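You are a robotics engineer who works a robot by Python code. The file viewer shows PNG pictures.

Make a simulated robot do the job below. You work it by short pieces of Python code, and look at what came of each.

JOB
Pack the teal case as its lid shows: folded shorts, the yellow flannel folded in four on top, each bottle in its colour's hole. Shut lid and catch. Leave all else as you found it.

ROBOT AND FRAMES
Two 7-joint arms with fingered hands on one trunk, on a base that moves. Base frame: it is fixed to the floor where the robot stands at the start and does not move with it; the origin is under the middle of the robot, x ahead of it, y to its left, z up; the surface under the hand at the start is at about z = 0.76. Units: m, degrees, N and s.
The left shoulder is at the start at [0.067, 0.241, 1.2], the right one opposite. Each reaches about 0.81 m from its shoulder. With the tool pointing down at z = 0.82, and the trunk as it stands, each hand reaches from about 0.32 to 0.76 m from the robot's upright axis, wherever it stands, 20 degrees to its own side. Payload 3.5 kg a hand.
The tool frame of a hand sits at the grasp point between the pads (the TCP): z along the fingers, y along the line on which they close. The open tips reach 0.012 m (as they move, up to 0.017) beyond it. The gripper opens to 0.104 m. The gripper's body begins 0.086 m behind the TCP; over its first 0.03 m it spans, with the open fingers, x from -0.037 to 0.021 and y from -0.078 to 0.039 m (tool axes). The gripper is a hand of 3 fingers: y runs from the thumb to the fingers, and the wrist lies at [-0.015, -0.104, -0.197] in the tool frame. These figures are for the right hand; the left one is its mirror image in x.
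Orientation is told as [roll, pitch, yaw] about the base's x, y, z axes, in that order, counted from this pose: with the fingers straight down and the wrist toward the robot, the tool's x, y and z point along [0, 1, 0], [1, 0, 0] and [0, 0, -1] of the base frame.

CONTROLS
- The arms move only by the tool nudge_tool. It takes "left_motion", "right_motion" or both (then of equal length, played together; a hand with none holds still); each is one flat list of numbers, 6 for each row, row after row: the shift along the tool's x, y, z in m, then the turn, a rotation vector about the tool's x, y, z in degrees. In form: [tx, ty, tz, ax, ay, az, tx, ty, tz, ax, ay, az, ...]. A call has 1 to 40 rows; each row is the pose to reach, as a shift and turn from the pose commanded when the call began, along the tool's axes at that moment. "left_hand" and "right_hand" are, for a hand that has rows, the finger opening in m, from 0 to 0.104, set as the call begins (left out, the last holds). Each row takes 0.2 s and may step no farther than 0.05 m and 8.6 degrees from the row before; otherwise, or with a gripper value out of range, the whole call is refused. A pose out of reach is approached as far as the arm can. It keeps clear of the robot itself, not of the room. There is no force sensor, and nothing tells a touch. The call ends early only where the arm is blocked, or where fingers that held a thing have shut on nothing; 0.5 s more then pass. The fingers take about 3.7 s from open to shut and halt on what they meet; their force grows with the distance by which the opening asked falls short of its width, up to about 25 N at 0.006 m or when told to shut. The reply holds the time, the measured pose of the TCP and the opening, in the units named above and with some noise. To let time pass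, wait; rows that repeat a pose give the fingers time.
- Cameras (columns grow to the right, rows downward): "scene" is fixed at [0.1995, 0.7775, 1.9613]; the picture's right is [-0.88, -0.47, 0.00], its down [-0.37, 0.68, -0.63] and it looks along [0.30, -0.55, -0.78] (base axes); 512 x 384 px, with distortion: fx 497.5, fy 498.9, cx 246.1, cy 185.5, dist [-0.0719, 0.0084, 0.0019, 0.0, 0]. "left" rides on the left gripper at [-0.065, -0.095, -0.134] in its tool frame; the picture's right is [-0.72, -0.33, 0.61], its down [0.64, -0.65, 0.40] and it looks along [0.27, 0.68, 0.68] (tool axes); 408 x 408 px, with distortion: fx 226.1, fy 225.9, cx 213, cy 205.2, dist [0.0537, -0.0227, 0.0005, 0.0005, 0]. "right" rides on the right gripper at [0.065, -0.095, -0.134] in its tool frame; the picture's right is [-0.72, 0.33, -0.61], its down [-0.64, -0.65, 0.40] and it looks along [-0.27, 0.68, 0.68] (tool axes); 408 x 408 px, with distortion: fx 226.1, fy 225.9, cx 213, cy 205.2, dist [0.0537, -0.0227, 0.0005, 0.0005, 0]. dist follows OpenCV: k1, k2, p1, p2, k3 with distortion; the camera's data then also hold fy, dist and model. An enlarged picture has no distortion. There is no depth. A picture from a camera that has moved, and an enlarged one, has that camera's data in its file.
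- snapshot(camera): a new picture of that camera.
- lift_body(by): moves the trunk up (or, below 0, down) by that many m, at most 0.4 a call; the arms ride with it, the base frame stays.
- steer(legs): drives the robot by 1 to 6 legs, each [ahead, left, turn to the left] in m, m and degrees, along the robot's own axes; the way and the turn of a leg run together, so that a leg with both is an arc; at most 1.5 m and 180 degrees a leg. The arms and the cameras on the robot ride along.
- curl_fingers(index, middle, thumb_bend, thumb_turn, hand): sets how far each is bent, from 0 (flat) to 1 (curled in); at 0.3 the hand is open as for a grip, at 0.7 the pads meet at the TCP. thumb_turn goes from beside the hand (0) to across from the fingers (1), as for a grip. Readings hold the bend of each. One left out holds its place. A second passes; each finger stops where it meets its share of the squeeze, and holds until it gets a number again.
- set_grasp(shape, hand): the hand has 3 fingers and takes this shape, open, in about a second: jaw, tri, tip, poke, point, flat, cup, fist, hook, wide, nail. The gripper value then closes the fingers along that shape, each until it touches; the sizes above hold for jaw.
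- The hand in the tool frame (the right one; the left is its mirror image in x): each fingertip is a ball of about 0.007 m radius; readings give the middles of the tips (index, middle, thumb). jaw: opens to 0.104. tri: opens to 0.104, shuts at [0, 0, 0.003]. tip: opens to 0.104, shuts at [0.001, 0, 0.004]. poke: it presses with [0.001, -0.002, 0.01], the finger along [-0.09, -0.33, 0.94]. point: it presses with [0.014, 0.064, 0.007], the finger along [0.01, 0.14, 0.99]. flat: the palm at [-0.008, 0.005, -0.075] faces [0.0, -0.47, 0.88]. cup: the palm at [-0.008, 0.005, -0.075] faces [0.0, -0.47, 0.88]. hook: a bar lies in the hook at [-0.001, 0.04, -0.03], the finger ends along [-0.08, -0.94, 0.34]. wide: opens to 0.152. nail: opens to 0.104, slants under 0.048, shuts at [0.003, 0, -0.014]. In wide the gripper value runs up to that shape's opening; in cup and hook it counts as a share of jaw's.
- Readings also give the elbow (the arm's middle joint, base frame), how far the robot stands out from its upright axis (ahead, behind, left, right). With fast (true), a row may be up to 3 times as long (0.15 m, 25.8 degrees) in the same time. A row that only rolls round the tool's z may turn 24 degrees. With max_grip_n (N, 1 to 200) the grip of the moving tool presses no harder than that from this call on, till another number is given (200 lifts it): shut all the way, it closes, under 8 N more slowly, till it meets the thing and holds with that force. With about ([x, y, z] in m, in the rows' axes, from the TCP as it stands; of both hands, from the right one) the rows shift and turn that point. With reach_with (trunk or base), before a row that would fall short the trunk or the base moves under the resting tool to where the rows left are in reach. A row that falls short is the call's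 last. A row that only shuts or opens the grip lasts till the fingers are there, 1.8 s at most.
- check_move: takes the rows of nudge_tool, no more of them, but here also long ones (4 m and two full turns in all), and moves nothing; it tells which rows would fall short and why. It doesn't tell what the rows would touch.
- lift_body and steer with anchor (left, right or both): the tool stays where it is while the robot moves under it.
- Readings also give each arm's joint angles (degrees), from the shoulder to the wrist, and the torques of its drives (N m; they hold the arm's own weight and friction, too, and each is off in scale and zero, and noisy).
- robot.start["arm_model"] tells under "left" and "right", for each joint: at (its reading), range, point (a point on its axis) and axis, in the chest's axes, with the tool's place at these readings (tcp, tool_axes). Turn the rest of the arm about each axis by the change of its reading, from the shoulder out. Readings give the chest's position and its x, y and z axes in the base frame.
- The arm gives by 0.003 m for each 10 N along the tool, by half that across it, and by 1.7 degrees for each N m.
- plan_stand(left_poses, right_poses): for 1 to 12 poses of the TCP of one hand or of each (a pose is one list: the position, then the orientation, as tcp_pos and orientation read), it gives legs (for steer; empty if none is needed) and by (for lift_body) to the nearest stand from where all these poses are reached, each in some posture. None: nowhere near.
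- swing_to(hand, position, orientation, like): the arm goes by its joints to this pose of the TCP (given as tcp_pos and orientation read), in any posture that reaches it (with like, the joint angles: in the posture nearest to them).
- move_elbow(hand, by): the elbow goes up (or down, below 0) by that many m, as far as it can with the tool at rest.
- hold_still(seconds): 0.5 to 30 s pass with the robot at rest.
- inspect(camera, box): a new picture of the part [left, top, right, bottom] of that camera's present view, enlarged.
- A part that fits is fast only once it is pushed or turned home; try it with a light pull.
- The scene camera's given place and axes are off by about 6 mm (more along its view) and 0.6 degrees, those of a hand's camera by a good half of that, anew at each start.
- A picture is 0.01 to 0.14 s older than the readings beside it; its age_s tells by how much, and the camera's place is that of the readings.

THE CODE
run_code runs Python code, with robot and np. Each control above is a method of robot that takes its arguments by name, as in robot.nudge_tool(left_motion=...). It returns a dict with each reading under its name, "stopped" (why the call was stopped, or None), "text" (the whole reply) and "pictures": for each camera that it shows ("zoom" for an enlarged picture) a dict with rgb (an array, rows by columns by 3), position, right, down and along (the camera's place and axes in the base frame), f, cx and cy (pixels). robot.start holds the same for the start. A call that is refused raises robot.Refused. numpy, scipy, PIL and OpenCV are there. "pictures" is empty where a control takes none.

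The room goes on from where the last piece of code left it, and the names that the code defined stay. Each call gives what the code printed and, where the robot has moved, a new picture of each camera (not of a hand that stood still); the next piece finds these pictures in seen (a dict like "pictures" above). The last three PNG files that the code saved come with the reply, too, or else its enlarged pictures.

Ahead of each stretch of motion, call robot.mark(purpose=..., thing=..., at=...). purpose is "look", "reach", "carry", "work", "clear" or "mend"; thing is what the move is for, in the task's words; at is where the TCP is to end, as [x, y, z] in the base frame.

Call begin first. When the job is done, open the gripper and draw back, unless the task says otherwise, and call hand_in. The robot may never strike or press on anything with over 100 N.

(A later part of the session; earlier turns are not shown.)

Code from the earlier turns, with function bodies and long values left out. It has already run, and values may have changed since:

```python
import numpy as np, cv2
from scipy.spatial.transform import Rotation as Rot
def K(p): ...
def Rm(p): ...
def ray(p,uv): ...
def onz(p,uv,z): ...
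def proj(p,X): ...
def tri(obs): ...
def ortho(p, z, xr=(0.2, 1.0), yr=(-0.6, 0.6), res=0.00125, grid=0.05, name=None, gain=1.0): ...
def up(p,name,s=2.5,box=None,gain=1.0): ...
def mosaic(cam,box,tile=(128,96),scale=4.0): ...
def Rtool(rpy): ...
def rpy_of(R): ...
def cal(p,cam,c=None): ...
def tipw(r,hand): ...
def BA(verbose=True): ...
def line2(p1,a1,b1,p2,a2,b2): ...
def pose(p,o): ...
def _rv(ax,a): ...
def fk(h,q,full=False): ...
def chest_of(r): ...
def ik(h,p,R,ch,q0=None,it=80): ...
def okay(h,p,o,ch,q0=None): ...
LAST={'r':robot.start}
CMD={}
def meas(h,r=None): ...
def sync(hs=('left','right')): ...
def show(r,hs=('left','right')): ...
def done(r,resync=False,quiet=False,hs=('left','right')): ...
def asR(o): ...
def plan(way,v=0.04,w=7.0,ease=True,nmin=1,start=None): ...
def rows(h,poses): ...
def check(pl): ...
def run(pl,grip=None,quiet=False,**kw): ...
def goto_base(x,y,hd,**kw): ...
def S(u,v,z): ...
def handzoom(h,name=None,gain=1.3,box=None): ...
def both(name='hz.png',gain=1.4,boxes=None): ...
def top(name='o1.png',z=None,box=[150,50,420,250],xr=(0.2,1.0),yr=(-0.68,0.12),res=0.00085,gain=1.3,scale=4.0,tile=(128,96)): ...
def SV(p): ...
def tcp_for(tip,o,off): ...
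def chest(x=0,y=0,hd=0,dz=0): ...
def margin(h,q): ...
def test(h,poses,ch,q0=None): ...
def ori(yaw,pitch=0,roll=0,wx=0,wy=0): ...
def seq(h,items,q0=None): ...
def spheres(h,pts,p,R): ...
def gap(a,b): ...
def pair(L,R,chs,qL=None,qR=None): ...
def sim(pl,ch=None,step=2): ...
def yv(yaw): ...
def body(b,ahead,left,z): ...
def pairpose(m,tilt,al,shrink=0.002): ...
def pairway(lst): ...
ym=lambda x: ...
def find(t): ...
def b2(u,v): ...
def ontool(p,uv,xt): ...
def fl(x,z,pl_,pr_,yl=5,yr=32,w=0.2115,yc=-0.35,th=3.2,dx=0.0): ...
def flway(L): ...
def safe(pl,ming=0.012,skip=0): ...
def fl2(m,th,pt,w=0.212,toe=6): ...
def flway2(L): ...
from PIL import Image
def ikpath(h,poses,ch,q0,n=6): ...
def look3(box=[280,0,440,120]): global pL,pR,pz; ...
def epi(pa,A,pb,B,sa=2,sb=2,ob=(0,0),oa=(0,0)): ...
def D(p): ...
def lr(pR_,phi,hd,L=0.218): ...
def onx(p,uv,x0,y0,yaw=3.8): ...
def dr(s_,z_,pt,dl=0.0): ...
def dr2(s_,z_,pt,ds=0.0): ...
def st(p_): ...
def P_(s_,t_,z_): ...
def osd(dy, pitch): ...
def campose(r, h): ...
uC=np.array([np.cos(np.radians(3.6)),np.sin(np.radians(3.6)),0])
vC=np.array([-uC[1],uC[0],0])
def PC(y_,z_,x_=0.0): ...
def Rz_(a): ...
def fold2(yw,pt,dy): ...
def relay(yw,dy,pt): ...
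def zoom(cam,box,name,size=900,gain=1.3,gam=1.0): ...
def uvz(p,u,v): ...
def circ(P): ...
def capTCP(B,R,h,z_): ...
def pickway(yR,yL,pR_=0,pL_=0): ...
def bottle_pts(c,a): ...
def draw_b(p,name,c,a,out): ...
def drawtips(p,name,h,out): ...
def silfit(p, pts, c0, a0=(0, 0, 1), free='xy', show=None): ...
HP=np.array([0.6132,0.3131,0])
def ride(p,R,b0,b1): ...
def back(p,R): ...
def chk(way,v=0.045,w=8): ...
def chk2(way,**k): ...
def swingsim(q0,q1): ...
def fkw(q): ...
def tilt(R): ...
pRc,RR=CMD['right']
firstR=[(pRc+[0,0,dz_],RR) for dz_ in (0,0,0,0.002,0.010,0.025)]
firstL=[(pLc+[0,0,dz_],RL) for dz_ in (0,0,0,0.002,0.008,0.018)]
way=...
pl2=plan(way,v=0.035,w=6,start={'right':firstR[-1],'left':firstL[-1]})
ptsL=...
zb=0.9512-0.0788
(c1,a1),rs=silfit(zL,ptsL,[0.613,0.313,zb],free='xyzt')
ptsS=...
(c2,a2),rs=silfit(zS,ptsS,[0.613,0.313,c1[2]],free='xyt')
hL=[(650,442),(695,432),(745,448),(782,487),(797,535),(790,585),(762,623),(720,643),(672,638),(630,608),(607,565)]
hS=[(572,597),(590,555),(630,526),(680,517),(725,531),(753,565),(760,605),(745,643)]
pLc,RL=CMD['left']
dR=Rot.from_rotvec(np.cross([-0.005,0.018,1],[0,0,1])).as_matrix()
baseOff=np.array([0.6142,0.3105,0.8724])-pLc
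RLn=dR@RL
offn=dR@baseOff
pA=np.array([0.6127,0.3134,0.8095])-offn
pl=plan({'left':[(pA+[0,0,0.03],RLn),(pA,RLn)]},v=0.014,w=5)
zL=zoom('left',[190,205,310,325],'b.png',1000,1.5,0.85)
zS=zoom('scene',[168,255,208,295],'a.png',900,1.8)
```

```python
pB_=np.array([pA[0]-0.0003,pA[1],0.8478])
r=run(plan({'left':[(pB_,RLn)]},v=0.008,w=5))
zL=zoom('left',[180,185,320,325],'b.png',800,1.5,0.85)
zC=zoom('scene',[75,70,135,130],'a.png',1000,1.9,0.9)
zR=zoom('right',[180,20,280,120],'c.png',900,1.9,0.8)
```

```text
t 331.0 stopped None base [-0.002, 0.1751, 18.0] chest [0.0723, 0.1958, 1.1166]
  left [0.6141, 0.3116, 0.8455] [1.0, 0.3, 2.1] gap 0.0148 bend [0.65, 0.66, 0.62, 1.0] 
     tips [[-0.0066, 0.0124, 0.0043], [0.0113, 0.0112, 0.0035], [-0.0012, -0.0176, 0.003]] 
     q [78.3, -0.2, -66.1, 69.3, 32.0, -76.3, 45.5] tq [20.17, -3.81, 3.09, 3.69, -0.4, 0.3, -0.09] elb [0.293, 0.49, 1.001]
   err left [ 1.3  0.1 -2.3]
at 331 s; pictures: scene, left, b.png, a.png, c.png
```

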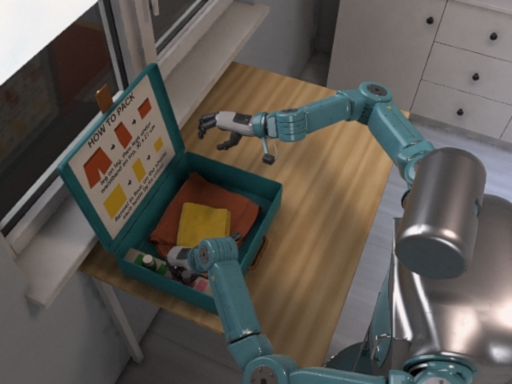

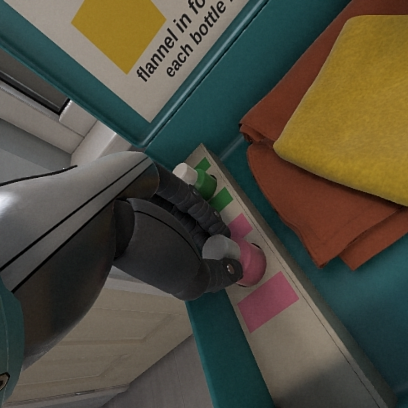

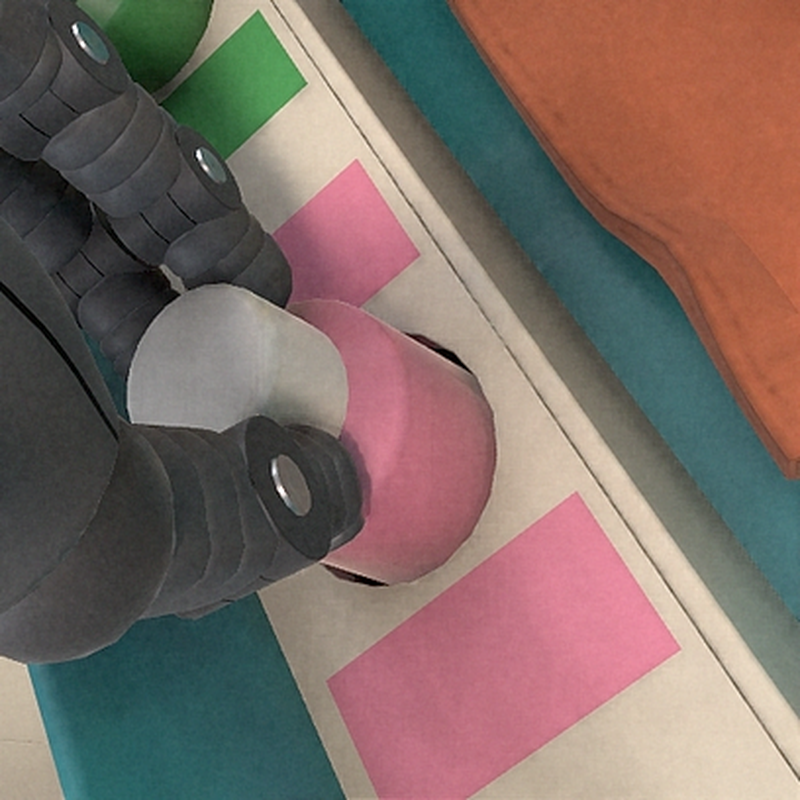

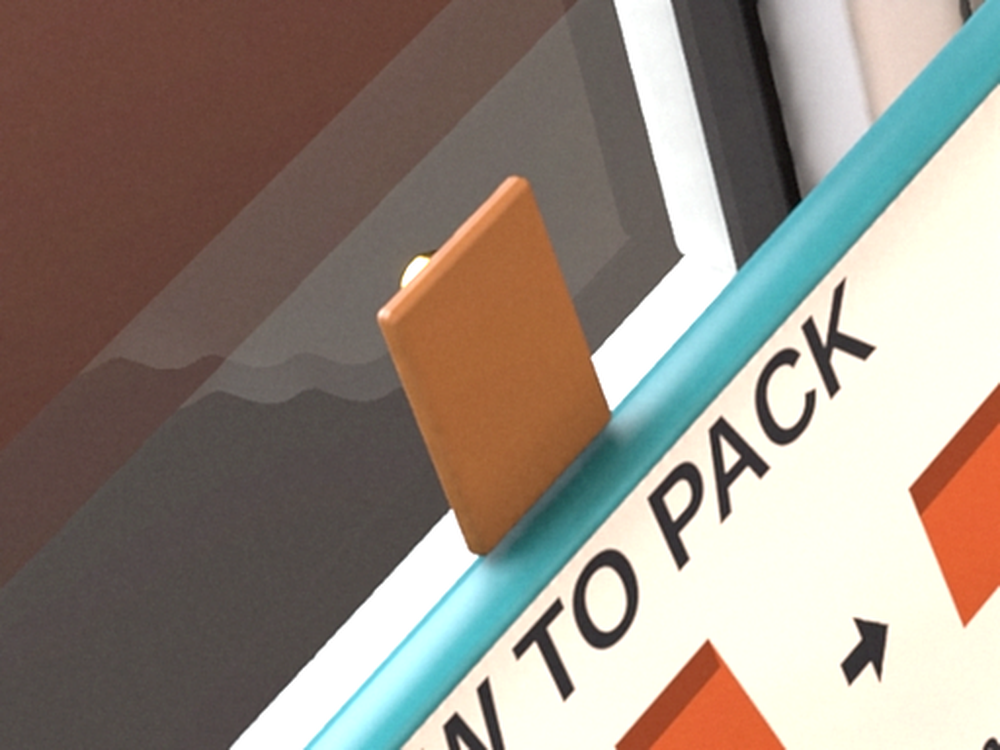

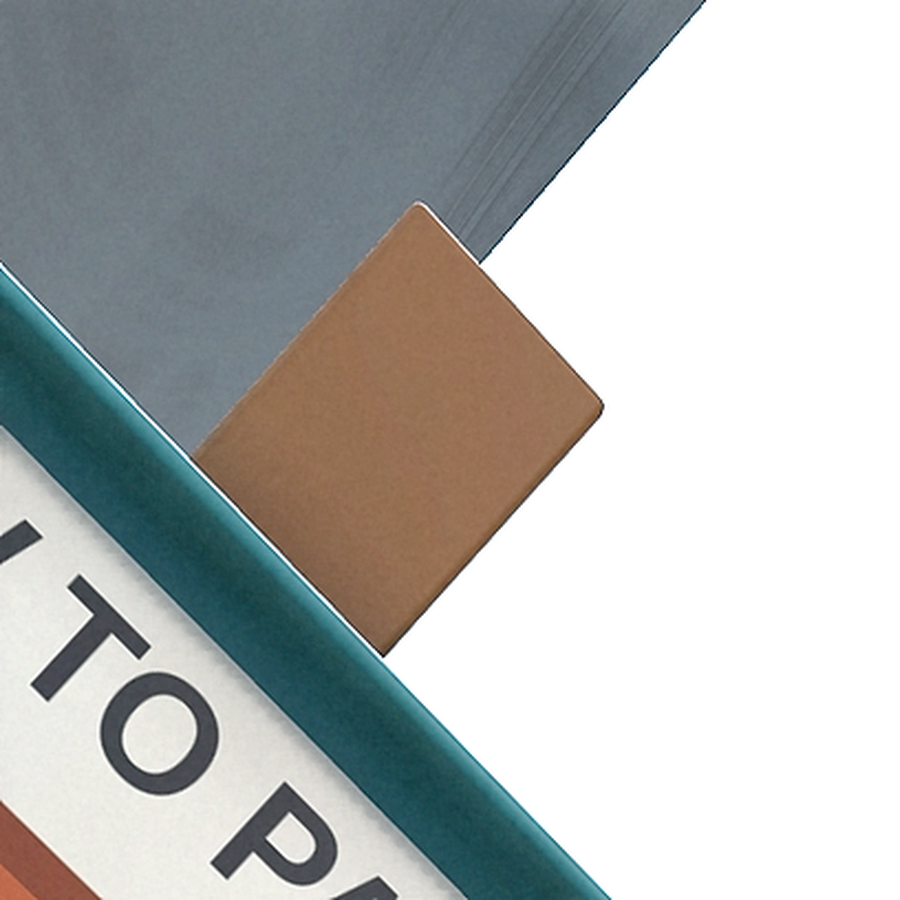

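```python
print('flap -y tip',tri([(zC,uvz(zC,524,182)),(zR,uvz(zR,600,407))]))
print('flap +y tip',tri([(zC,uvz(zC,386,322)),(zR,uvz(zR,416,207))]))
print('flap -y root',tri([(zC,uvz(zC,610,418)),(zR,uvz(zR,383,655))]))
z1=zoom('scene',[40,50,220,260],'a.png',1200,1.7,0.9)
rr=robot.snapshot(camera='right'); pR=cal(rr['pictures']['right'],'right'); pR['k']=3
Image.fromarray(np.clip((rr['pictures']['right']['rgb']/255.)**0.7*330,0,255).astype(np.uint8)).resize((1224,1224),Image.LANCZOS).save('b.png')
```

```text
flap -y tip (array([0.8954, 0.1443, 1.2241]), array([0., 0.]))
flap +y tip (array([0.8934, 0.1864, 1.2241]), array([0.0005, 0.0005]))
flap -y root (array([0.8888, 0.1442, 1.1708]), array([0.0015, 0.0015]))
at 331 s; pictures: a.png, b.png
```

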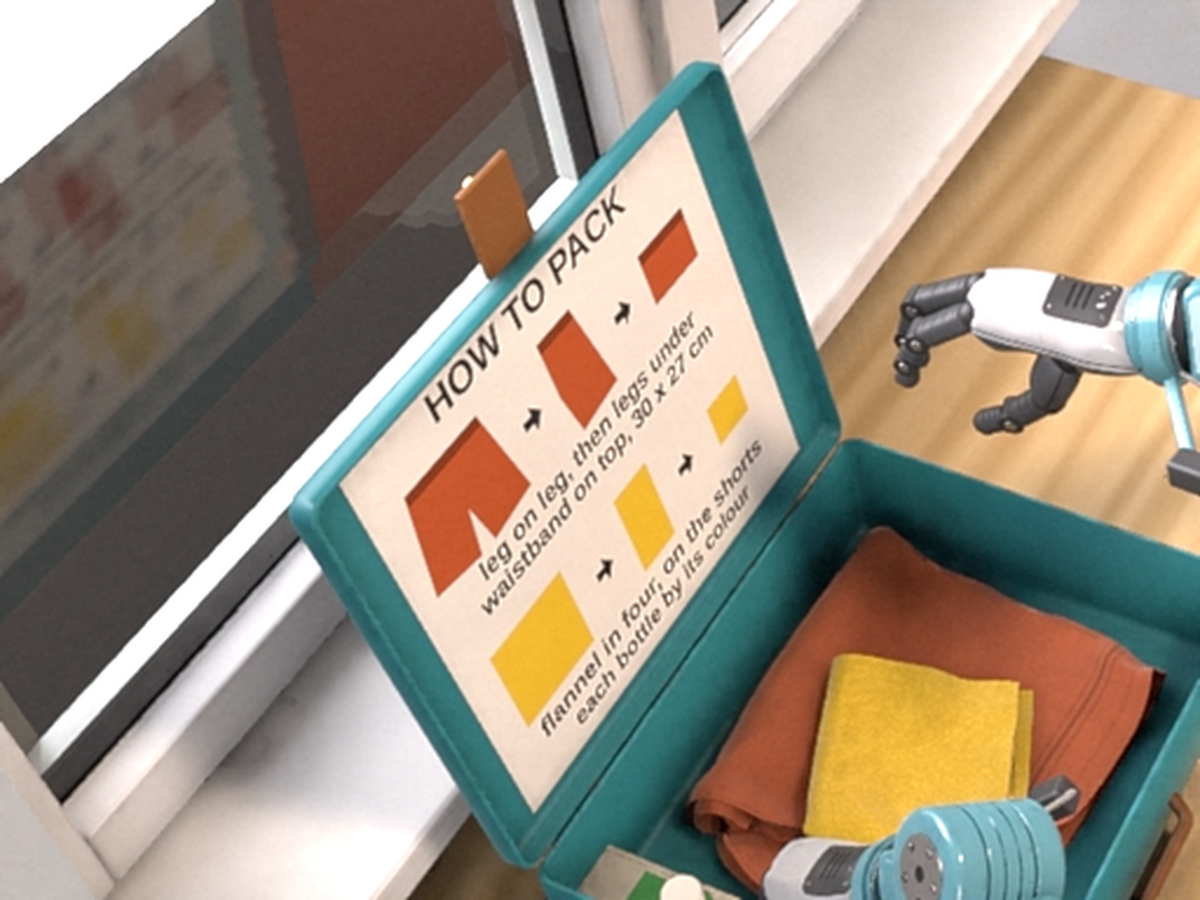

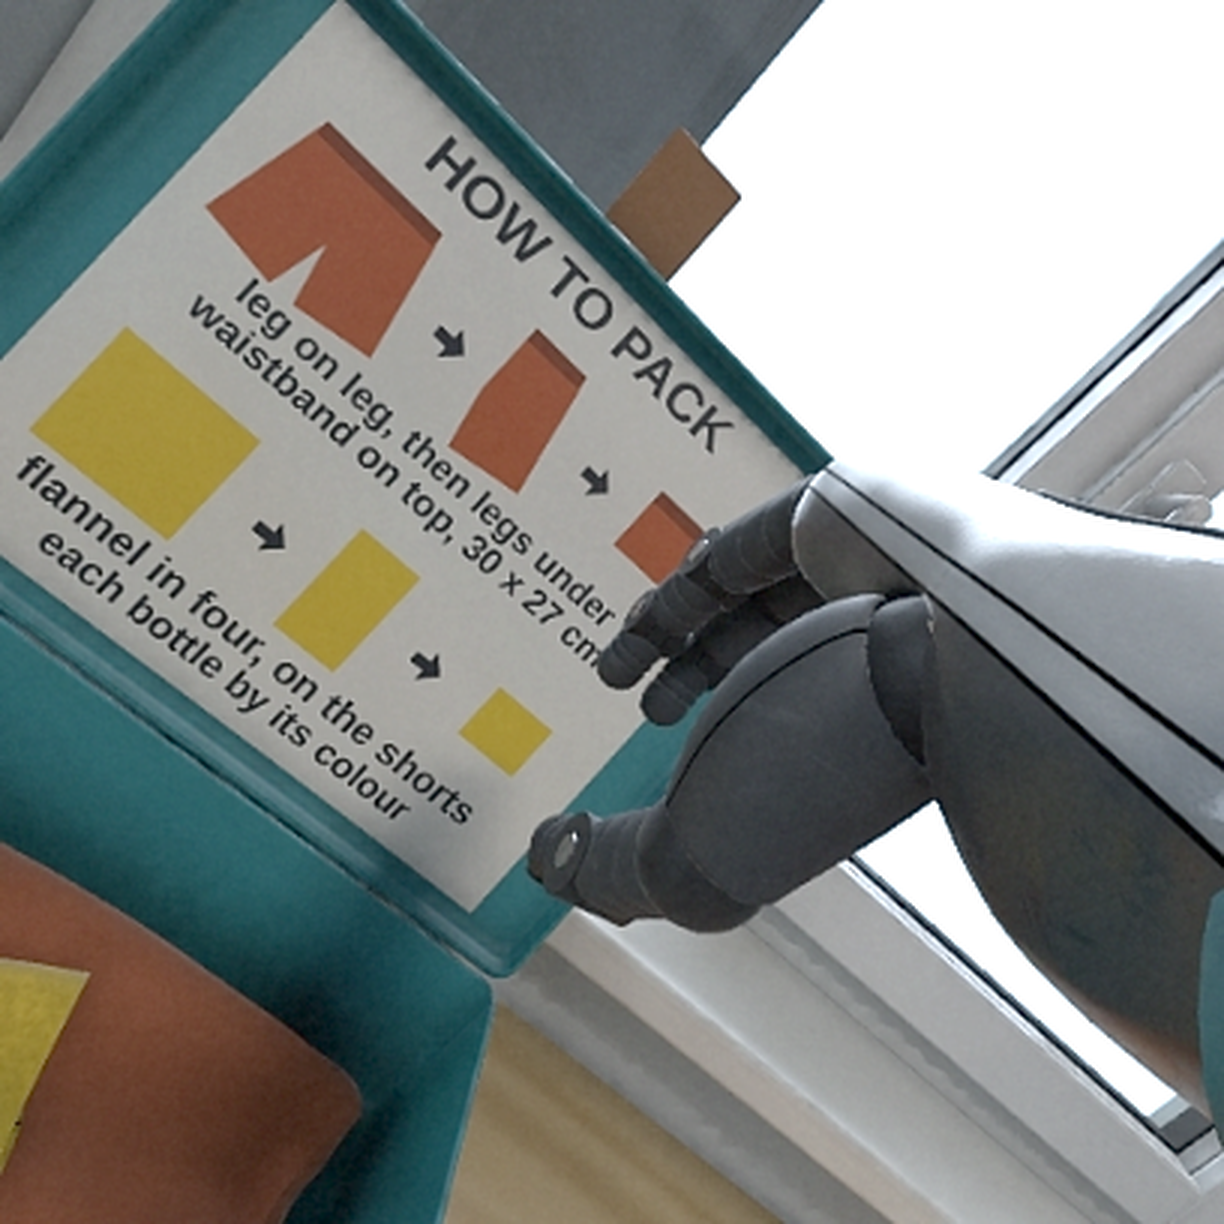

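```python
O_=np.array([0.8185,0.165,0.859])
def cs(p_): d=np.array(p_)-O_; return (round(float(d@uC),4),round(float(d@vC),4),round(float(d[2]),4))
def T2(a,c): x,e_=tri([(z1,uvz(z1,*a)),(pR,uvz(pR,*c))]); return cs(x),round(float(e_.max()),4)
print('sheet TL',T2((338,487),(340,0)))
print('sheet BR',T2((799,447),(472,913)))
print('yellow1',T2((490,659),(128,327)),T2((562,573),(260,441)),T2((528,727),(31,430)))
print('small',T2((737,376),(551,732)),T2((724,444),(459,730)))
print('red',T2((474,419),(441,236)),T2((405,496),(327,123)))
print('hinge R end',T2((839,443),(492,980)))
print('flap',cs([0.8954,0.1443,1.2241]),cs([0.8934,0.1864,1.2241]),cs([0.8888,0.1442,1.1708]))
zA=zoom('scene',[130,55,180,105],'a.png',800,1.8,0.9); zB=zoom('scene',[165,130,215,180],'b.png',800,2.2,0.8); zD=zoom('right',[125,285,205,365],'c.png',800,2.0,0.7)
```

```text
sheet TL ((0.0689, 0.1604, 0.2926), 0.0029)
sheet BR ((0.0205, -0.1694, 0.0117), 0.0002)
yellow1 ((0.0397, 0.1333, 0.1246), 0.0011) ((0.0378, 0.0616, 0.1246), 0.0014) ((0.0292, 0.1335, 0.0621), 0.001)
small ((0.0351, -0.1347, 0.1094), 0.0006) ((0.0281, -0.0989, 0.0816), 0.0002)
red ((0.0631, 0.0653, 0.2511), 0.0013) ((0.0622, 0.1296, 0.2521), 0.0)
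hinge R end ((0.0043, -0.1958, -0.0003), 0.0019)
flap (0.0754, -0.0255, 0.3651) (0.0761, 0.0167, 0.3651) (0.0689, -0.0252, 0.3118)
at 331 s; pictures: a.png, b.png, c.png
```

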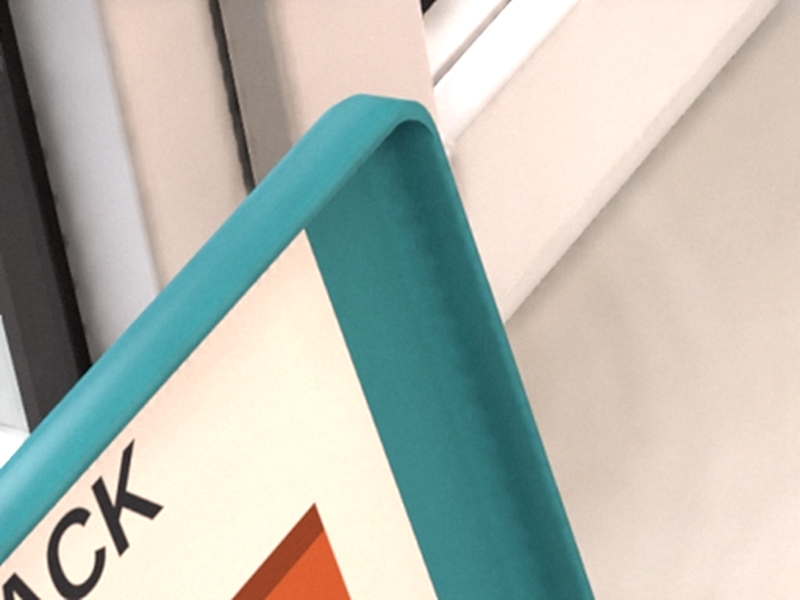

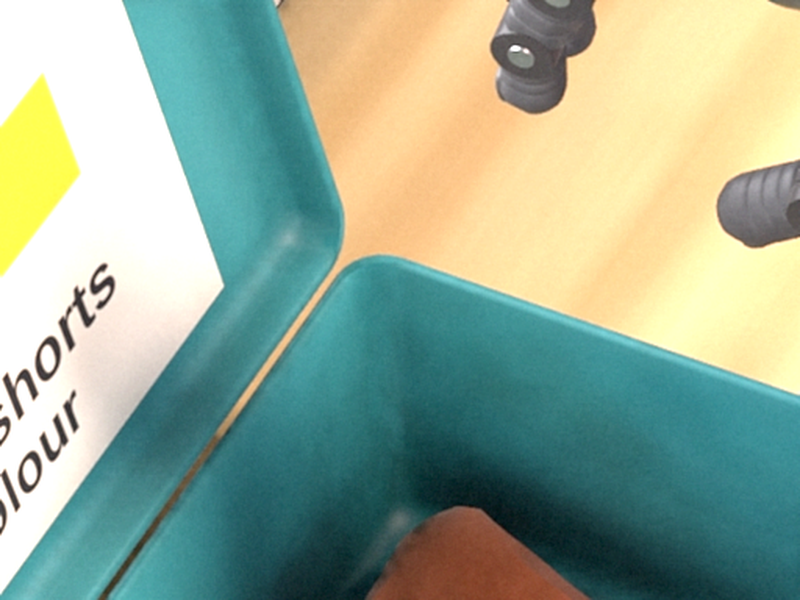

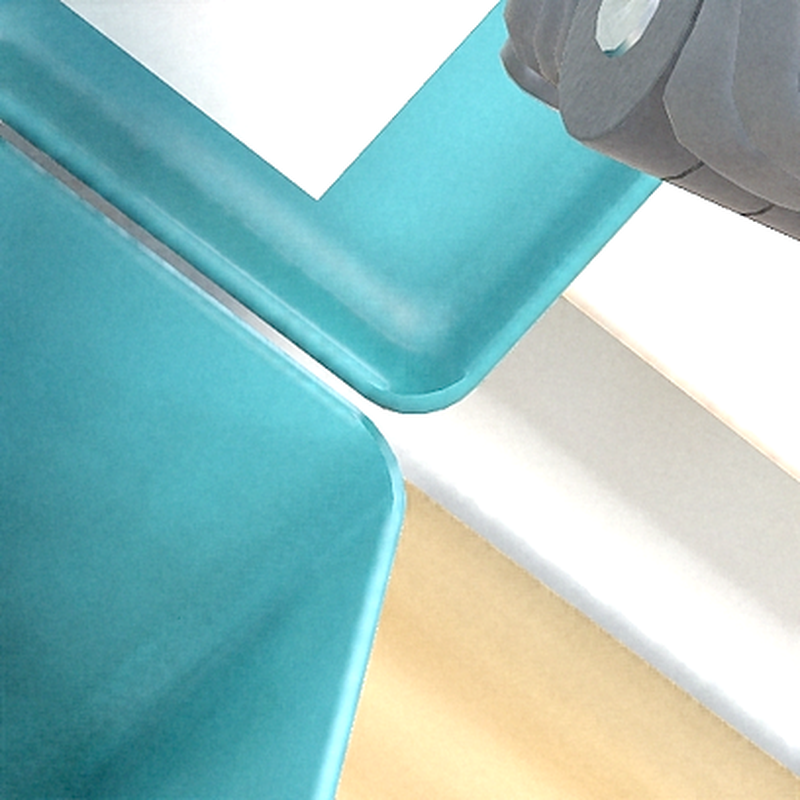

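```python
HZ=O_+uC*0.003
def lidp(th,r_,n_,l_):
    t_=np.radians(th); return HZ+uC*(-np.cos(t_)*r_+np.sin(t_)*n_)+vC*l_+np.array([0,0,np.sin(t_)*r_+np.cos(t_)*n_])
GAPL=0.044; HALF=GAPL/2+0.0075
def lidpose(th,yaw,pt,l_=-0.10):
    R=ori(yaw,pt); t_=np.radians(th); er=-np.cos(t_)*uC+np.array([0,0,np.sin(t_)]); en=np.sin(t_)*uC+np.array([0,0,np.cos(t_)])
    d=R@np.array([0,2*HALF,0]); dr_=d@er; dn=d@en
    rf=min(0.296,0.300+dr_); nf=float(np.interp(th,[0,60,85,100],[dn-0.009,dn-0.009,0.028,0.028]))
    f_=lidp(th,rf,nf,l_); return f_-R@np.array([-0.0025,HALF,0.004]),R,(round(rf,3),round(nf,3),round(rf-dr_,3),round(nf-dn,3))
for th in [100,90,80,60,45,30,15,4]: 
    p,R,info=lidpose(th,6,-45); print(th,np.round(p,3),info)
qR=np.array(LAST['r']['right_joint angles']); bN=LAST['r']['robot x, y, heading']; ch=chest(bN[0],bN[1],bN[2],-0.085)
def arc(yw0,yw1,pt0,pt1,l_=-0.10):
    return [lidpose(th,np.interp(th,[0,70],[yw1,yw0]),np.interp(th,[0,70],[pt1,pt0]),l_)[:2] for th in [100,90,78,66,54,42,30,20,11,4]]
for a_ in [(6,6,-45,-45),(6,20,-45,-45),(6,25,-45,-38)]:
    A_=arc(*a_); pre=(A_[0][0]+uC*0.007+[0,0,0.038],A_[0][1])
    print(a_,[(x[1],x[2]) for x in ikpath('right',[CMD['right'],pre]+A_,ch,qR)])
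    check(plan({'right':[(pre[0]-uC*0.06,pre[1]),pre]+A_},v=0.045,w=8))
```

```text
100 [0.883 0.07  1.128] (0.296, 0.028, np.float64(0.248), np.float64(-0.006))
90 [0.832 0.067 1.137] (0.296, 0.028, np.float64(0.254), np.float64(-0.014))
80 [0.782 0.064 1.138] (0.296, 0.03, np.float64(0.262), np.float64(-0.018))
60 [0.698 0.059 1.121] (0.296, 0.048, np.float64(0.281), np.float64(-0.009))
45 [0.63  0.054 1.086] (0.296, 0.05, np.float64(0.296), np.float64(-0.009))
30 [0.582 0.051 1.025] (np.float64(0.285), 0.048, np.float64(0.3), np.float64(-0.009))
15 [0.554 0.05  0.952] (np.float64(0.271), 0.042, np.float64(0.3), np.float64(-0.009))
4 [0.546 0.049 0.895] (np.float64(0.261), 0.036, np.float64(0.3), np.float64(-0.009))
(6, 6, -45, -45) [(0.0001, 0.0), (0.0001, 0.0), (0.0001, 0.0), (0.0001, 0.0), (0.0001, 0.0), (0.0001, 0.0), (0.0002, 0.0), (0.0273, 1.3), (0.0373, 1.2), (0.036, 1.7), (0.022, 1.6)]
19 rows: right hand would fall short: row 15, 16, 17, 18, 19 (row 15: joint 4 at its end (1 is at the shoulder); short by 0.045 m and 0.0 degrees; the last pose is in reach with the trunk moved by 0.05 m; with reach_with the robot looks for a place from which the rows are in reach)
right fingertips at the last pose, as now bent (base frame): [[0.568, 0.057, 0.909], [0.569, 0.04, 0.909], [0.529, 0.047, 0.871]]
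(6, 20, -45, -45) [(0.0001, 0.0), (0.0001, 0.0), (0.0001, 0.0), (0.0001, 0.0), (0.0, 0.0), (0.0001, 0.0), (0.0002, 0.1), (0.0225, 1.8), (0.0286, 2.5), (0.0272, 2.4), (0.0142, 1.5)]
19 rows: right hand would fall short: row 15, 16, 17, 18, 19 (row 15: joint 4 at its end (1 is at the shoulder); short by 0.042 m and 2.0 degrees; another posture of the arm reaches the last pose; with reach_with the robot looks for a place from which the rows are in reach)
right fingertips at the last pose, as now bent (base frame): [[0.564, 0.056, 0.909], [0.57, 0.04, 0.909], [0.529, 0.038, 0.871]]
(6, 25, -45, -38) [(0.0001, 0.0), (0.0001, 0.0), (0.0001, 0.0), (0.0001, 0.0), (0.0001, 0.0), (0.0001, 0.0), (0.0002, 0.1), (0.0135, 1.4), (0.0203, 2.2), (0.0195, 2.1), (0.0099, 1.1)]
19 rows: right hand would fall short: row 15, 16, 17, 18, 19 (row 15: joint 4 at its end (1 is at the shoulder); short by 0.027 m and 1.0 degrees; another posture of the arm reaches the last pose; with reach_with the robot looks for a place from which the rows are in reach)
right fingertips at the last pose, as now bent (base frame): [[0.567, 0.056, 0.904], [0.573, 0.041, 0.904], [0.529, 0.033, 0.871]]
at 331 s; pictures: scene
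```

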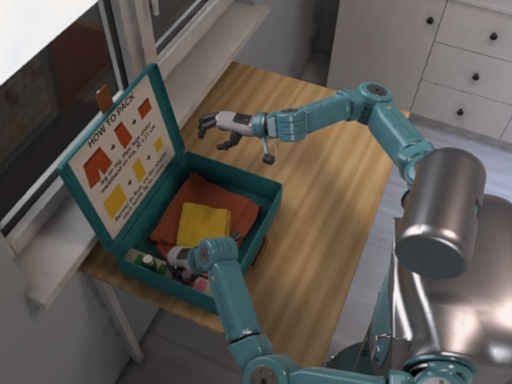

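```python
for dz in [-0.01,0.03]:
    ch=chest(bN[0],bN[1],bN[2],dz)
    for a_ in [(6,6,-45,-45),(8,20,-45,-42),(10,20,-45,-42,-0.075)]:
        A_=arc(*a_); pre=(A_[0][0]+uC*0.007+[0,0,0.038],A_[0][1])
        o=ikpath('right',[(CMD['right'][0]+[0,0,dz+0.085],CMD['right'][1]),pre]+A_,ch,qR)
        print(dz,a_,[x[1] for x in o],o[0][0],o[-3][0],o[-1][0],o[-1][3])
```

```text
-0.01 (6, 6, -45, -45) [0.0002, 0.0001, 0.0001, 0.0, 0.0001, 0.0001, 0.0002, 0.0, 0.0002, 0.0001, 0.0001] [90, 34, -61, 52, 19, -35, 49] [44, 68, -68, 138, -27, -79, 94] [36, 63, -74, 128, -42, -78, 103] [0.3, -0.25, 1.05]
-0.01 (8, 20, -45, -42) [0.0002, 0.0001, 0.0002, 0.0001, 0.0001, 0.0001, 0.0002, 0.0, 0.0002, 0.0002, 0.0001] [91, 34, -62, 52, 23, -33, 46] [42, 78, -65, 137, -25, -61, 98] [33, 73, -70, 128, -43, -57, 109] [0.28, -0.28, 1.09]
-0.01 (10, 20, -45, -42, -0.075) [0.0002, 0.0001, 0.0003, 0.0001, 0.0001, 0.0001, 0.0002, 0.0, 0.0002, 0.0002, 0.0001] [91, 32, -62, 51, 23, -32, 45] [43, 72, -65, 137, -23, -64, 93] [34, 68, -70, 128, -41, -59, 104] [0.29, -0.27, 1.07]
0.03 (6, 6, -45, -45) [0.0002, 0.0001, 0.0002, 0.0001, 0.0001, 0.0001, 0.0002, 0.0002, 0.0002, 0.0001, 0.0001] [86, 31, -63, 45, 14, -29, 53] [36, 64, -67, 130, -33, -75, 97] [29, 58, -72, 119, -46, -74, 106] [0.28, -0.24, 1.07]
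0.03 (8, 20, -45, -42) [0.0002, 0.0002, 0.0002, 0.0001, 0.0001, 0.0001, 0.0002, 0.0, 0.0002, 0.0002, 0.0001] [86, 31, -63, 45, 18, -26, 50] [33, 72, -63, 130, -32, -58, 100] [26, 67, -67, 119, -48, -53, 112] [0.27, -0.27, 1.1]
0.03 (10, 20, -45, -42, -0.075) [0.0002, 0.0002, 0.0002, 0.0001, 0.0001, 0.0001, 0.0002, 0.0, 0.0002, 0.0002, 0.0001] [87, 29, -64, 44, 19, -25, 49] [35, 67, -63, 130, -30, -60, 95] [27, 63, -67, 119, -46, -55, 107] [0.27, -0.26, 1.08]
at 331 s; pictures: none, as the robot has not moved
```

```python
import inspect as _i
look3([130,40,330,190])
a=robot.snapshot(camera='scene'); Image.fromarray(a['pictures']['scene']['rgb']).resize((1280,960),Image.LANCZOS).save('full.png')
```

```text
at 331 s; pictures: h.png, s.png, full.png
```

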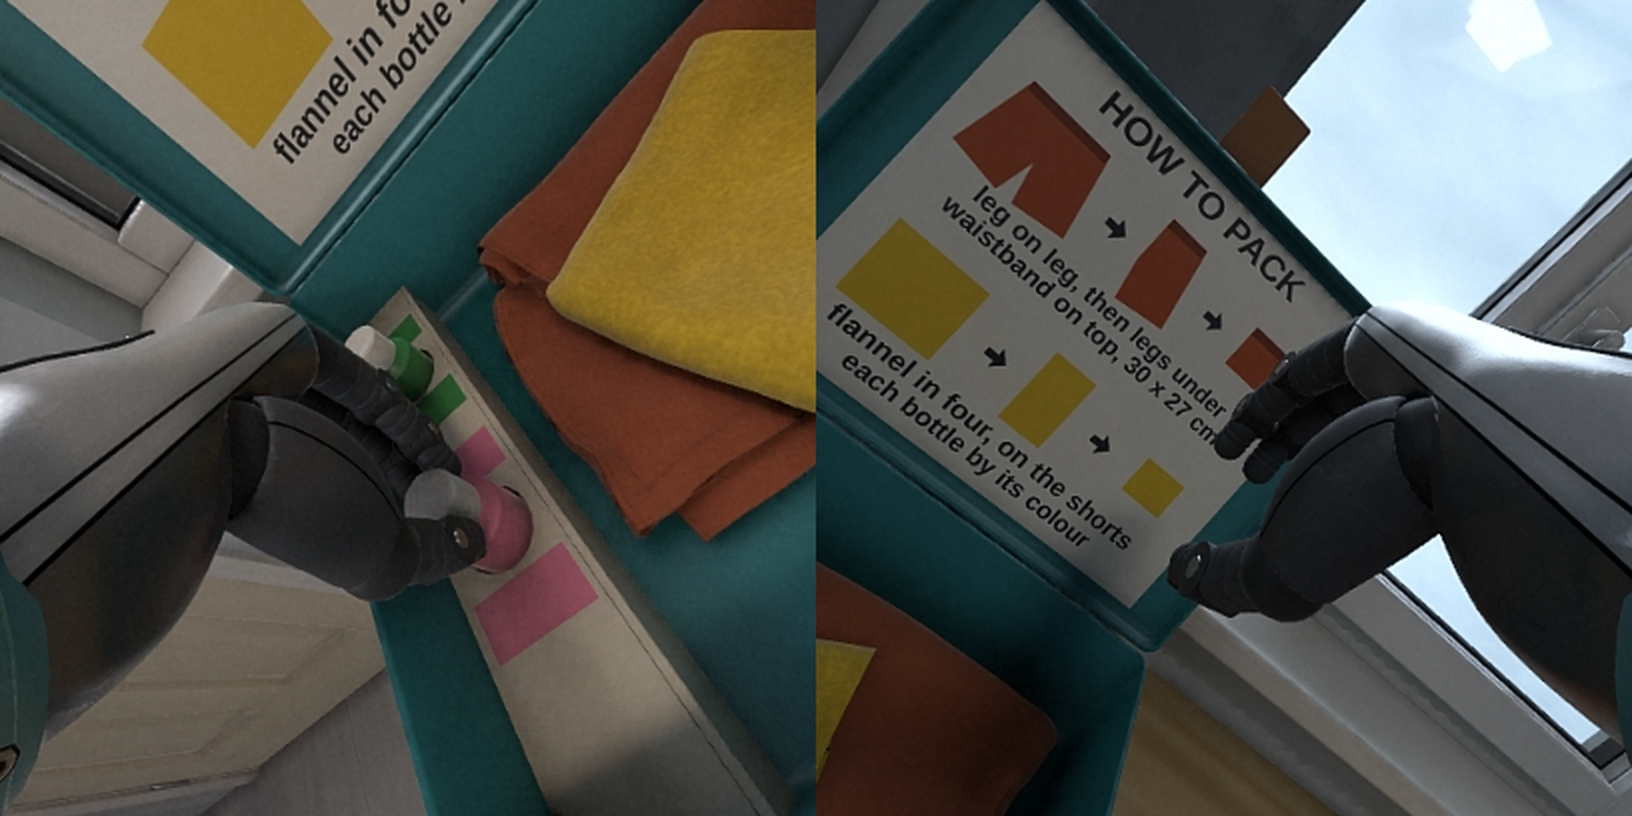

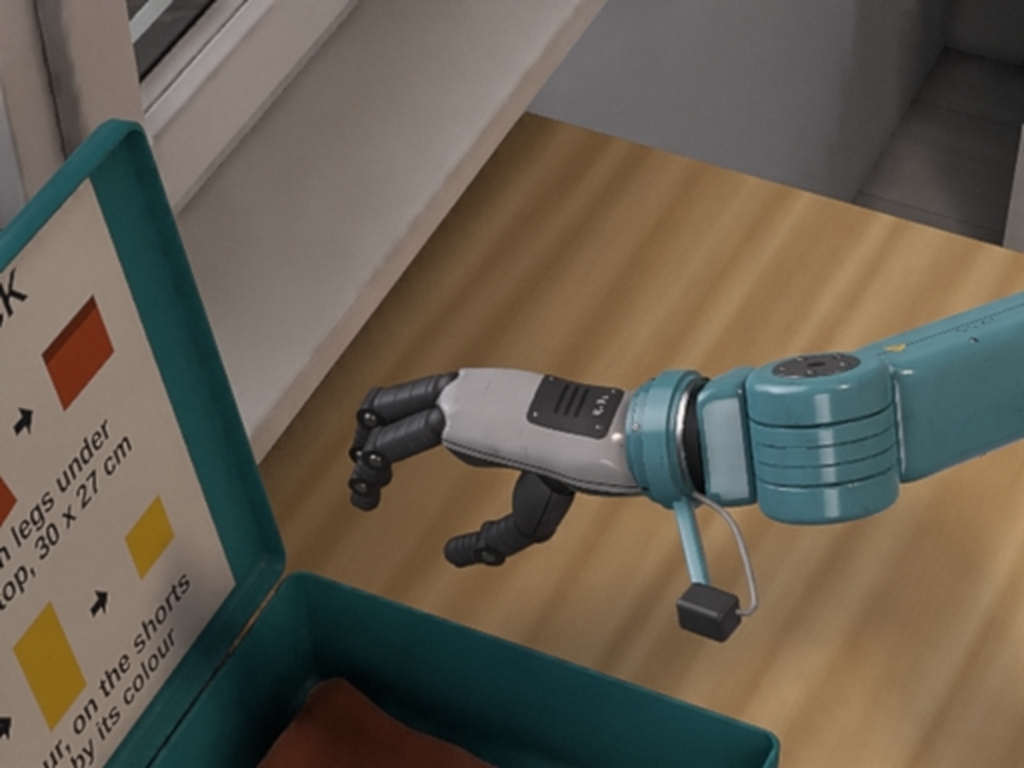

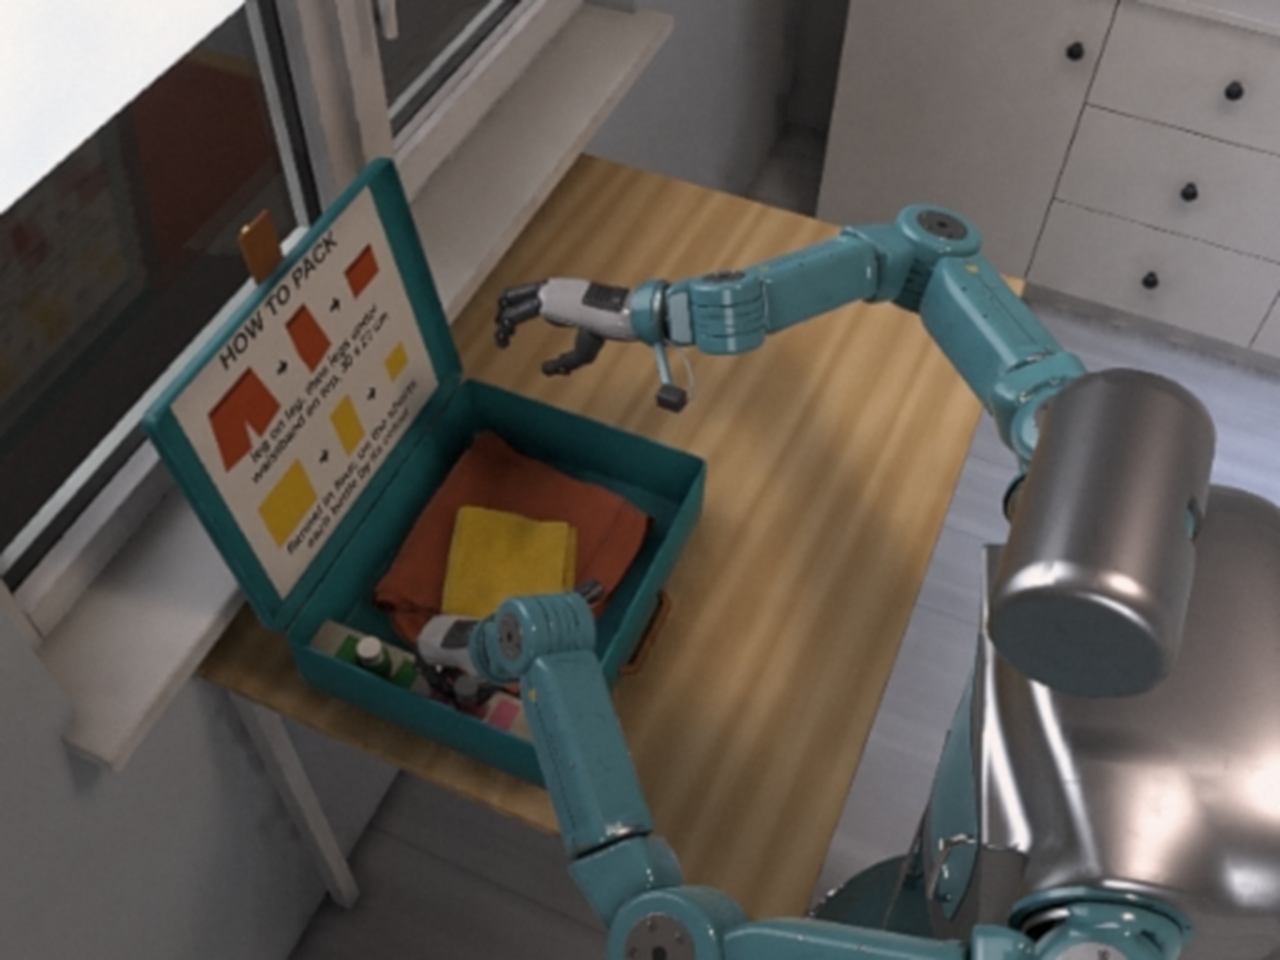

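```python
p,R=CMD['left']
robot.mark(purpose='clear',thing='pink bottle',at=[0.613,0.312,0.955])
pl={'left':[(p,R),(p,R),(p,R),(p+np.array([0,0,0.002]),R),(p+np.array([0,0,0.008]),R)]}
r=run(pl,grip={'left':0.04})
print(r['left_finger_gap'])
if r['left_finger_gap']>0.03:
    r=done(robot.lift_body(by=0.10),resync=True)
    print(r['chest position'])
look3([90,130,290,330])
```

```text
t 333.4 stopped None base [-0.002, 0.1751, 18.0] chest [0.0721, 0.1958, 1.1167]
  left [0.6138, 0.3116, 0.8532] [1.0, 0.3, 2.1] gap 0.0393 bend [0.54, 0.55, 0.55, 1.0] 
     tips [[-0.0059, 0.0267, 0.0038], [0.0117, 0.0275, 0.0043], [-0.0001, -0.028, 0.0029]] 
     q [78.9, -0.2, -65.6, 69.7, 32.4, -77.2, 45.3] tq [20.81, -3.25, 3.08, 3.7, -0.28, 0.19, -0.1] elb [0.294, 0.491, 1.004]
   err left [ 1.   0.1 -2.6]
0.0393
t 335.1 stopped None base [-0.0019, 0.1751, 18.0] chest [0.0415, 0.1859, 1.2167]
  left [0.6141, 0.3117, 0.952] [0.9, 0.4, 2.1] gap 0.0393 bend [0.54, 0.55, 0.55, 1.0] 
     tips [[-0.0059, 0.0267, 0.0038], [0.0117, 0.0275, 0.0043], [-0.0001, -0.028, 0.0029]] 
     q [66.8, -10.7, -43.7, 57.1, 15.9, -76.2, 28.2] tq [21.03, -4.18, 1.54, 6.12, -0.19, 0.26, -0.02] elb [0.261, 0.43, 1.086]
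  right [0.6917, 0.0403, 1.1415] [0.2, -34.9, 10.0] gap 0.0401 bend [0.55, 0.55, 0.55, 1.0] 
     tips [[0.0063, 0.0269, 0.004], [-0.0113, 0.0269, 0.0024], [-0.0006, -0.0278, 0.0031]] 
     q [55.1, 52.5, -29.0, 113.3, 23.4, -69.7, 45.0] tq [15.34, 4.68, 7.72, 1.29, -0.69, 0.49, 0.09] elb [0.358, -0.208, 1.104]
[0.0415, 0.1859, 1.2167]
at 335 s; pictures: scene, right, left, h.png, s.png
```

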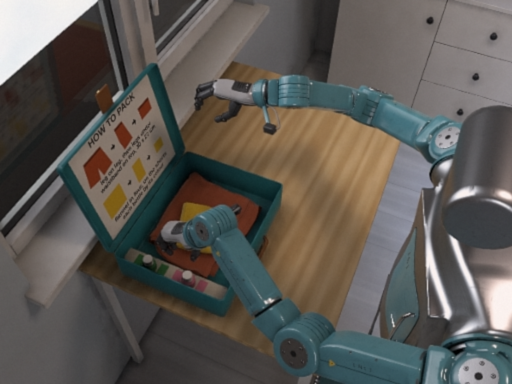

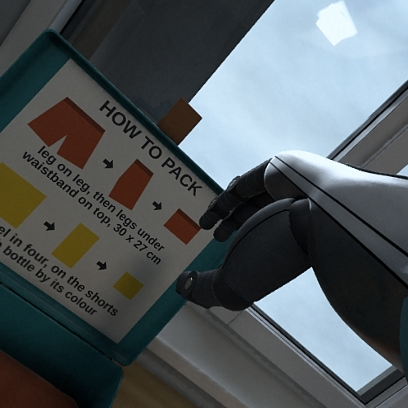

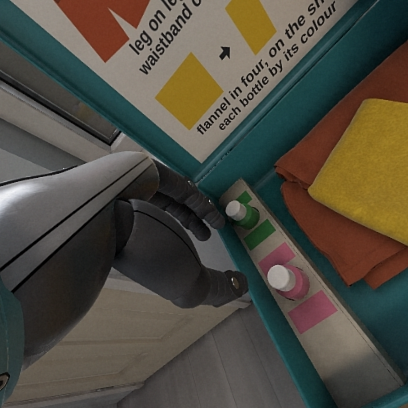

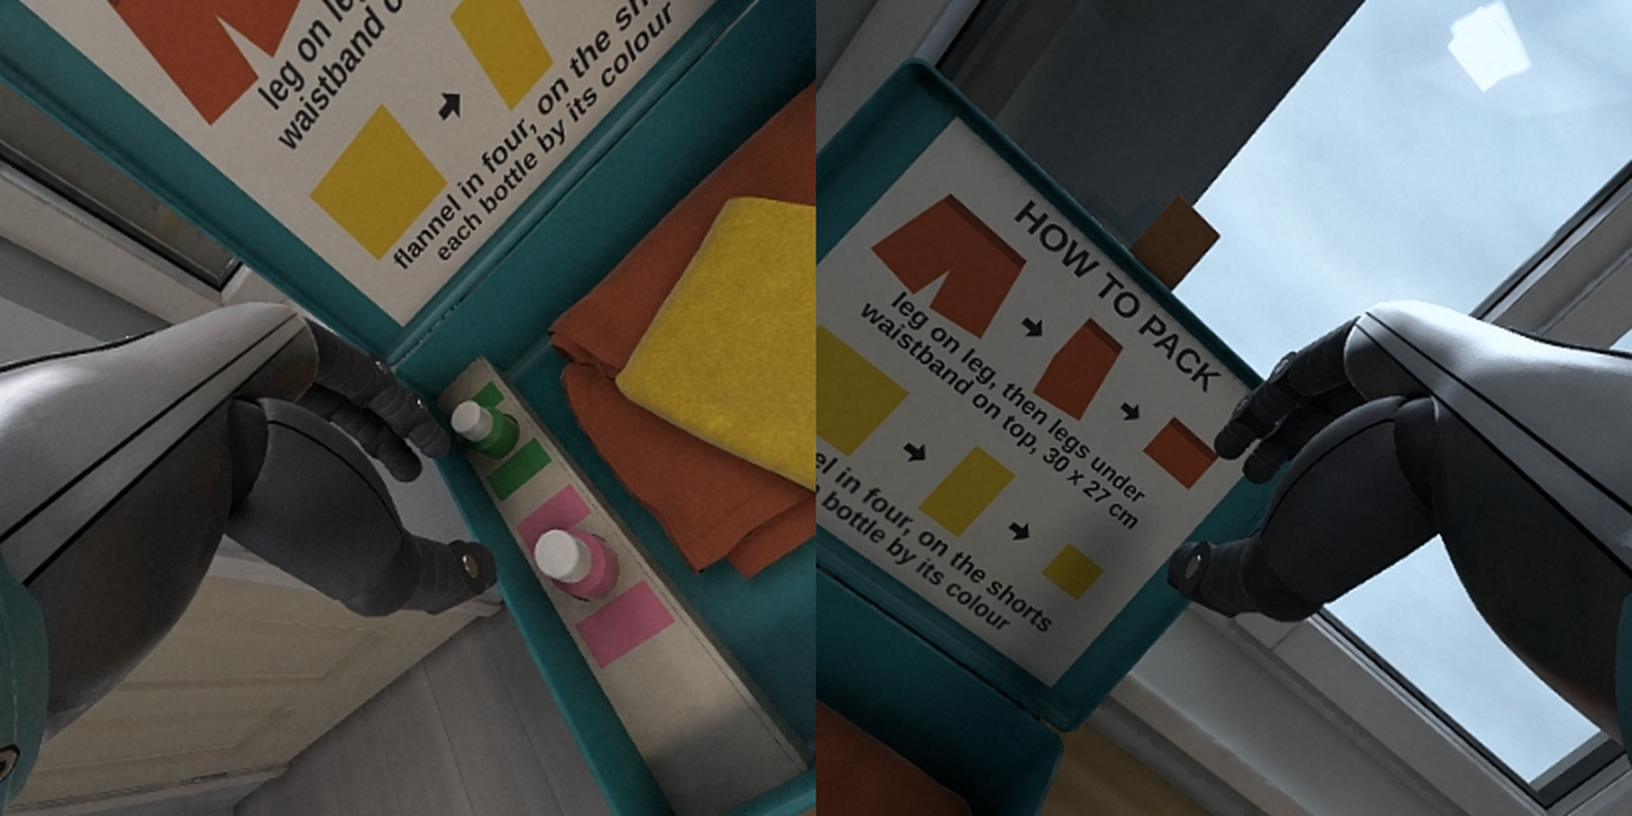

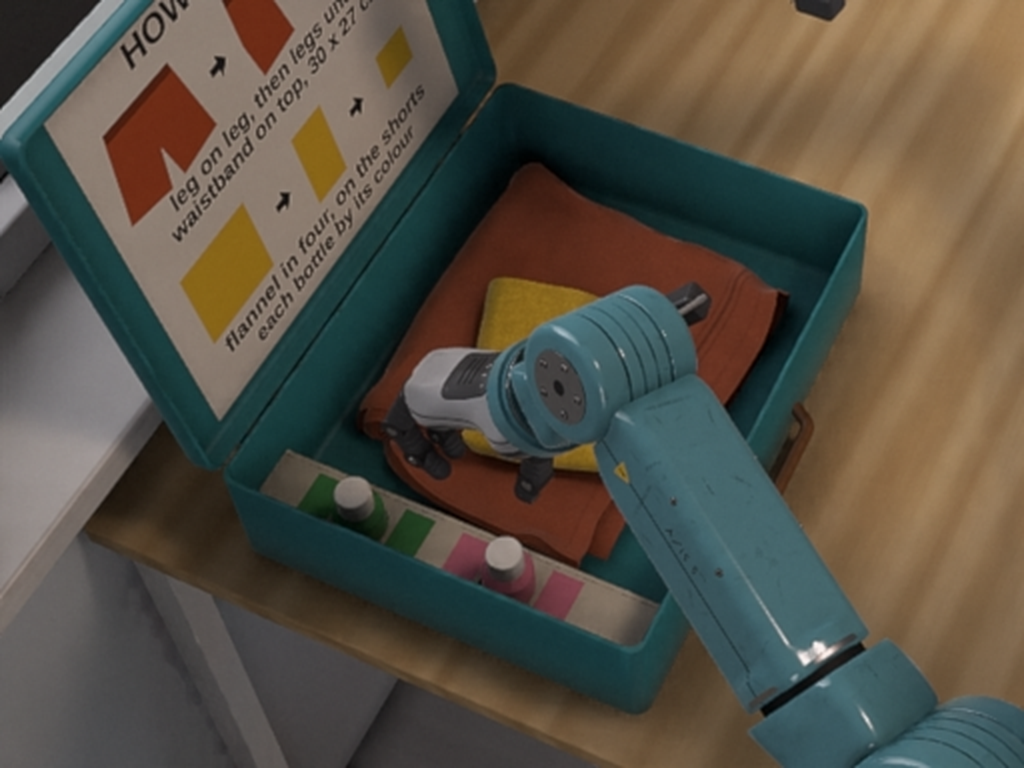

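```python
from PIL import ImageDraw
A_=arc(8,20,-45,-42)
for th,(p,R) in zip([100,90,78,66,54,42,30,20,11,4],A_): print(th,np.round(p,3), lidpose(th,np.interp(th,[0,70],[20,8]),np.interp(th,[0,70],[-42,-45]))[2])
print(GAPL,HALF)
pre=(A_[0][0]+uC*0.007+np.array([0,0,0.038]),A_[0][1]); print(pre[0])
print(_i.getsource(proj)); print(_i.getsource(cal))
def overlay(p,segs,name,k=2):
    im=Image.fromarray(p['rgb']).resize((p['rgb'].shape[1]*k,p['rgb'].shape[0]*k),Image.LANCZOS); d=ImageDraw.Draw(im)
    for a,b,c in segs:
        pts=[tuple((np.array(proj(p,a+(b-a)*t))[:2]+0.5)*k) for t in np.linspace(0,1,20)]
        d.line(pts,fill=c,width=1)
    im.save(name)
segs=[(lidp(100,0.312,0,-0.195),lidp(100,0.312,0,0.195),'red'),(lidp(100,0.312,0.02,-0.195),lidp(100,0.312,0.02,0.195),'yellow'),(lidp(100,0,0,-0.195),lidp(100,0.312,0,-0.195),'red'),(lidp(100,0,0,0.195),lidp(100,0.312,0,0.195),'red'),(lidp(100,0,0,-0.195),lidp(100,0,0,0.195),'red'),
(lidp(100,0.317,0.012,-0.025),lidp(100,0.371,0.012,-0.025),'lime'),(lidp(100,0.317,0.012,0.017),lidp(100,0.371,0.012,0.017),'lime')]
overlay(pR,segs,'o.png',3)
```

```text
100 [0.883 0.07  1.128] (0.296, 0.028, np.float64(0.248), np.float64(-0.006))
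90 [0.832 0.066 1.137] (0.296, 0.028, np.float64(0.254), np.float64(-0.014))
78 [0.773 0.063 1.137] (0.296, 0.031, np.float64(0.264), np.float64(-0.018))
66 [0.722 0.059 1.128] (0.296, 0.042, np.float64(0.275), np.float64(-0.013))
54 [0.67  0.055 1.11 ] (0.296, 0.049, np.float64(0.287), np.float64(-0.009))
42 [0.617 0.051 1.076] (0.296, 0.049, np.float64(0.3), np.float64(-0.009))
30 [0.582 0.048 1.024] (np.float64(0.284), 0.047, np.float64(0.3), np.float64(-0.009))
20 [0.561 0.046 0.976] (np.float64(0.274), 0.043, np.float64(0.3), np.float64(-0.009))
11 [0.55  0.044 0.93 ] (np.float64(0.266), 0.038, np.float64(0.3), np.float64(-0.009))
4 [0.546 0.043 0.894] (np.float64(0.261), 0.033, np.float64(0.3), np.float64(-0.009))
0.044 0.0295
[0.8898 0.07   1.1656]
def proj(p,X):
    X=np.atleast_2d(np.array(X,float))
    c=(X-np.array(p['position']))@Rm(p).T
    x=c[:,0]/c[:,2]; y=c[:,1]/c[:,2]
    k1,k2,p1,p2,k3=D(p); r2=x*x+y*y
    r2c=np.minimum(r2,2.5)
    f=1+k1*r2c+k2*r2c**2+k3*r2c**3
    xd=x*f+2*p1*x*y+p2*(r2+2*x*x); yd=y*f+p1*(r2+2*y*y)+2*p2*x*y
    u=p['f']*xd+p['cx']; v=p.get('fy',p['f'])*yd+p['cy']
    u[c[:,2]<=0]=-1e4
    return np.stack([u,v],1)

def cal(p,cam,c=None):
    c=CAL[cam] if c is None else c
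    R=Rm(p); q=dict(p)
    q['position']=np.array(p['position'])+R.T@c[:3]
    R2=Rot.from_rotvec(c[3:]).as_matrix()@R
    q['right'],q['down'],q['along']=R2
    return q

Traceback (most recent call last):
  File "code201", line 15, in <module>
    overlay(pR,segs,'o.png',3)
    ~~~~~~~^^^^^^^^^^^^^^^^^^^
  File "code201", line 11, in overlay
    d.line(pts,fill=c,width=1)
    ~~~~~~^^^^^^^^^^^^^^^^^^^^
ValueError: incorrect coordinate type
at 335 s; pictures: none, as the robot has not moved
```

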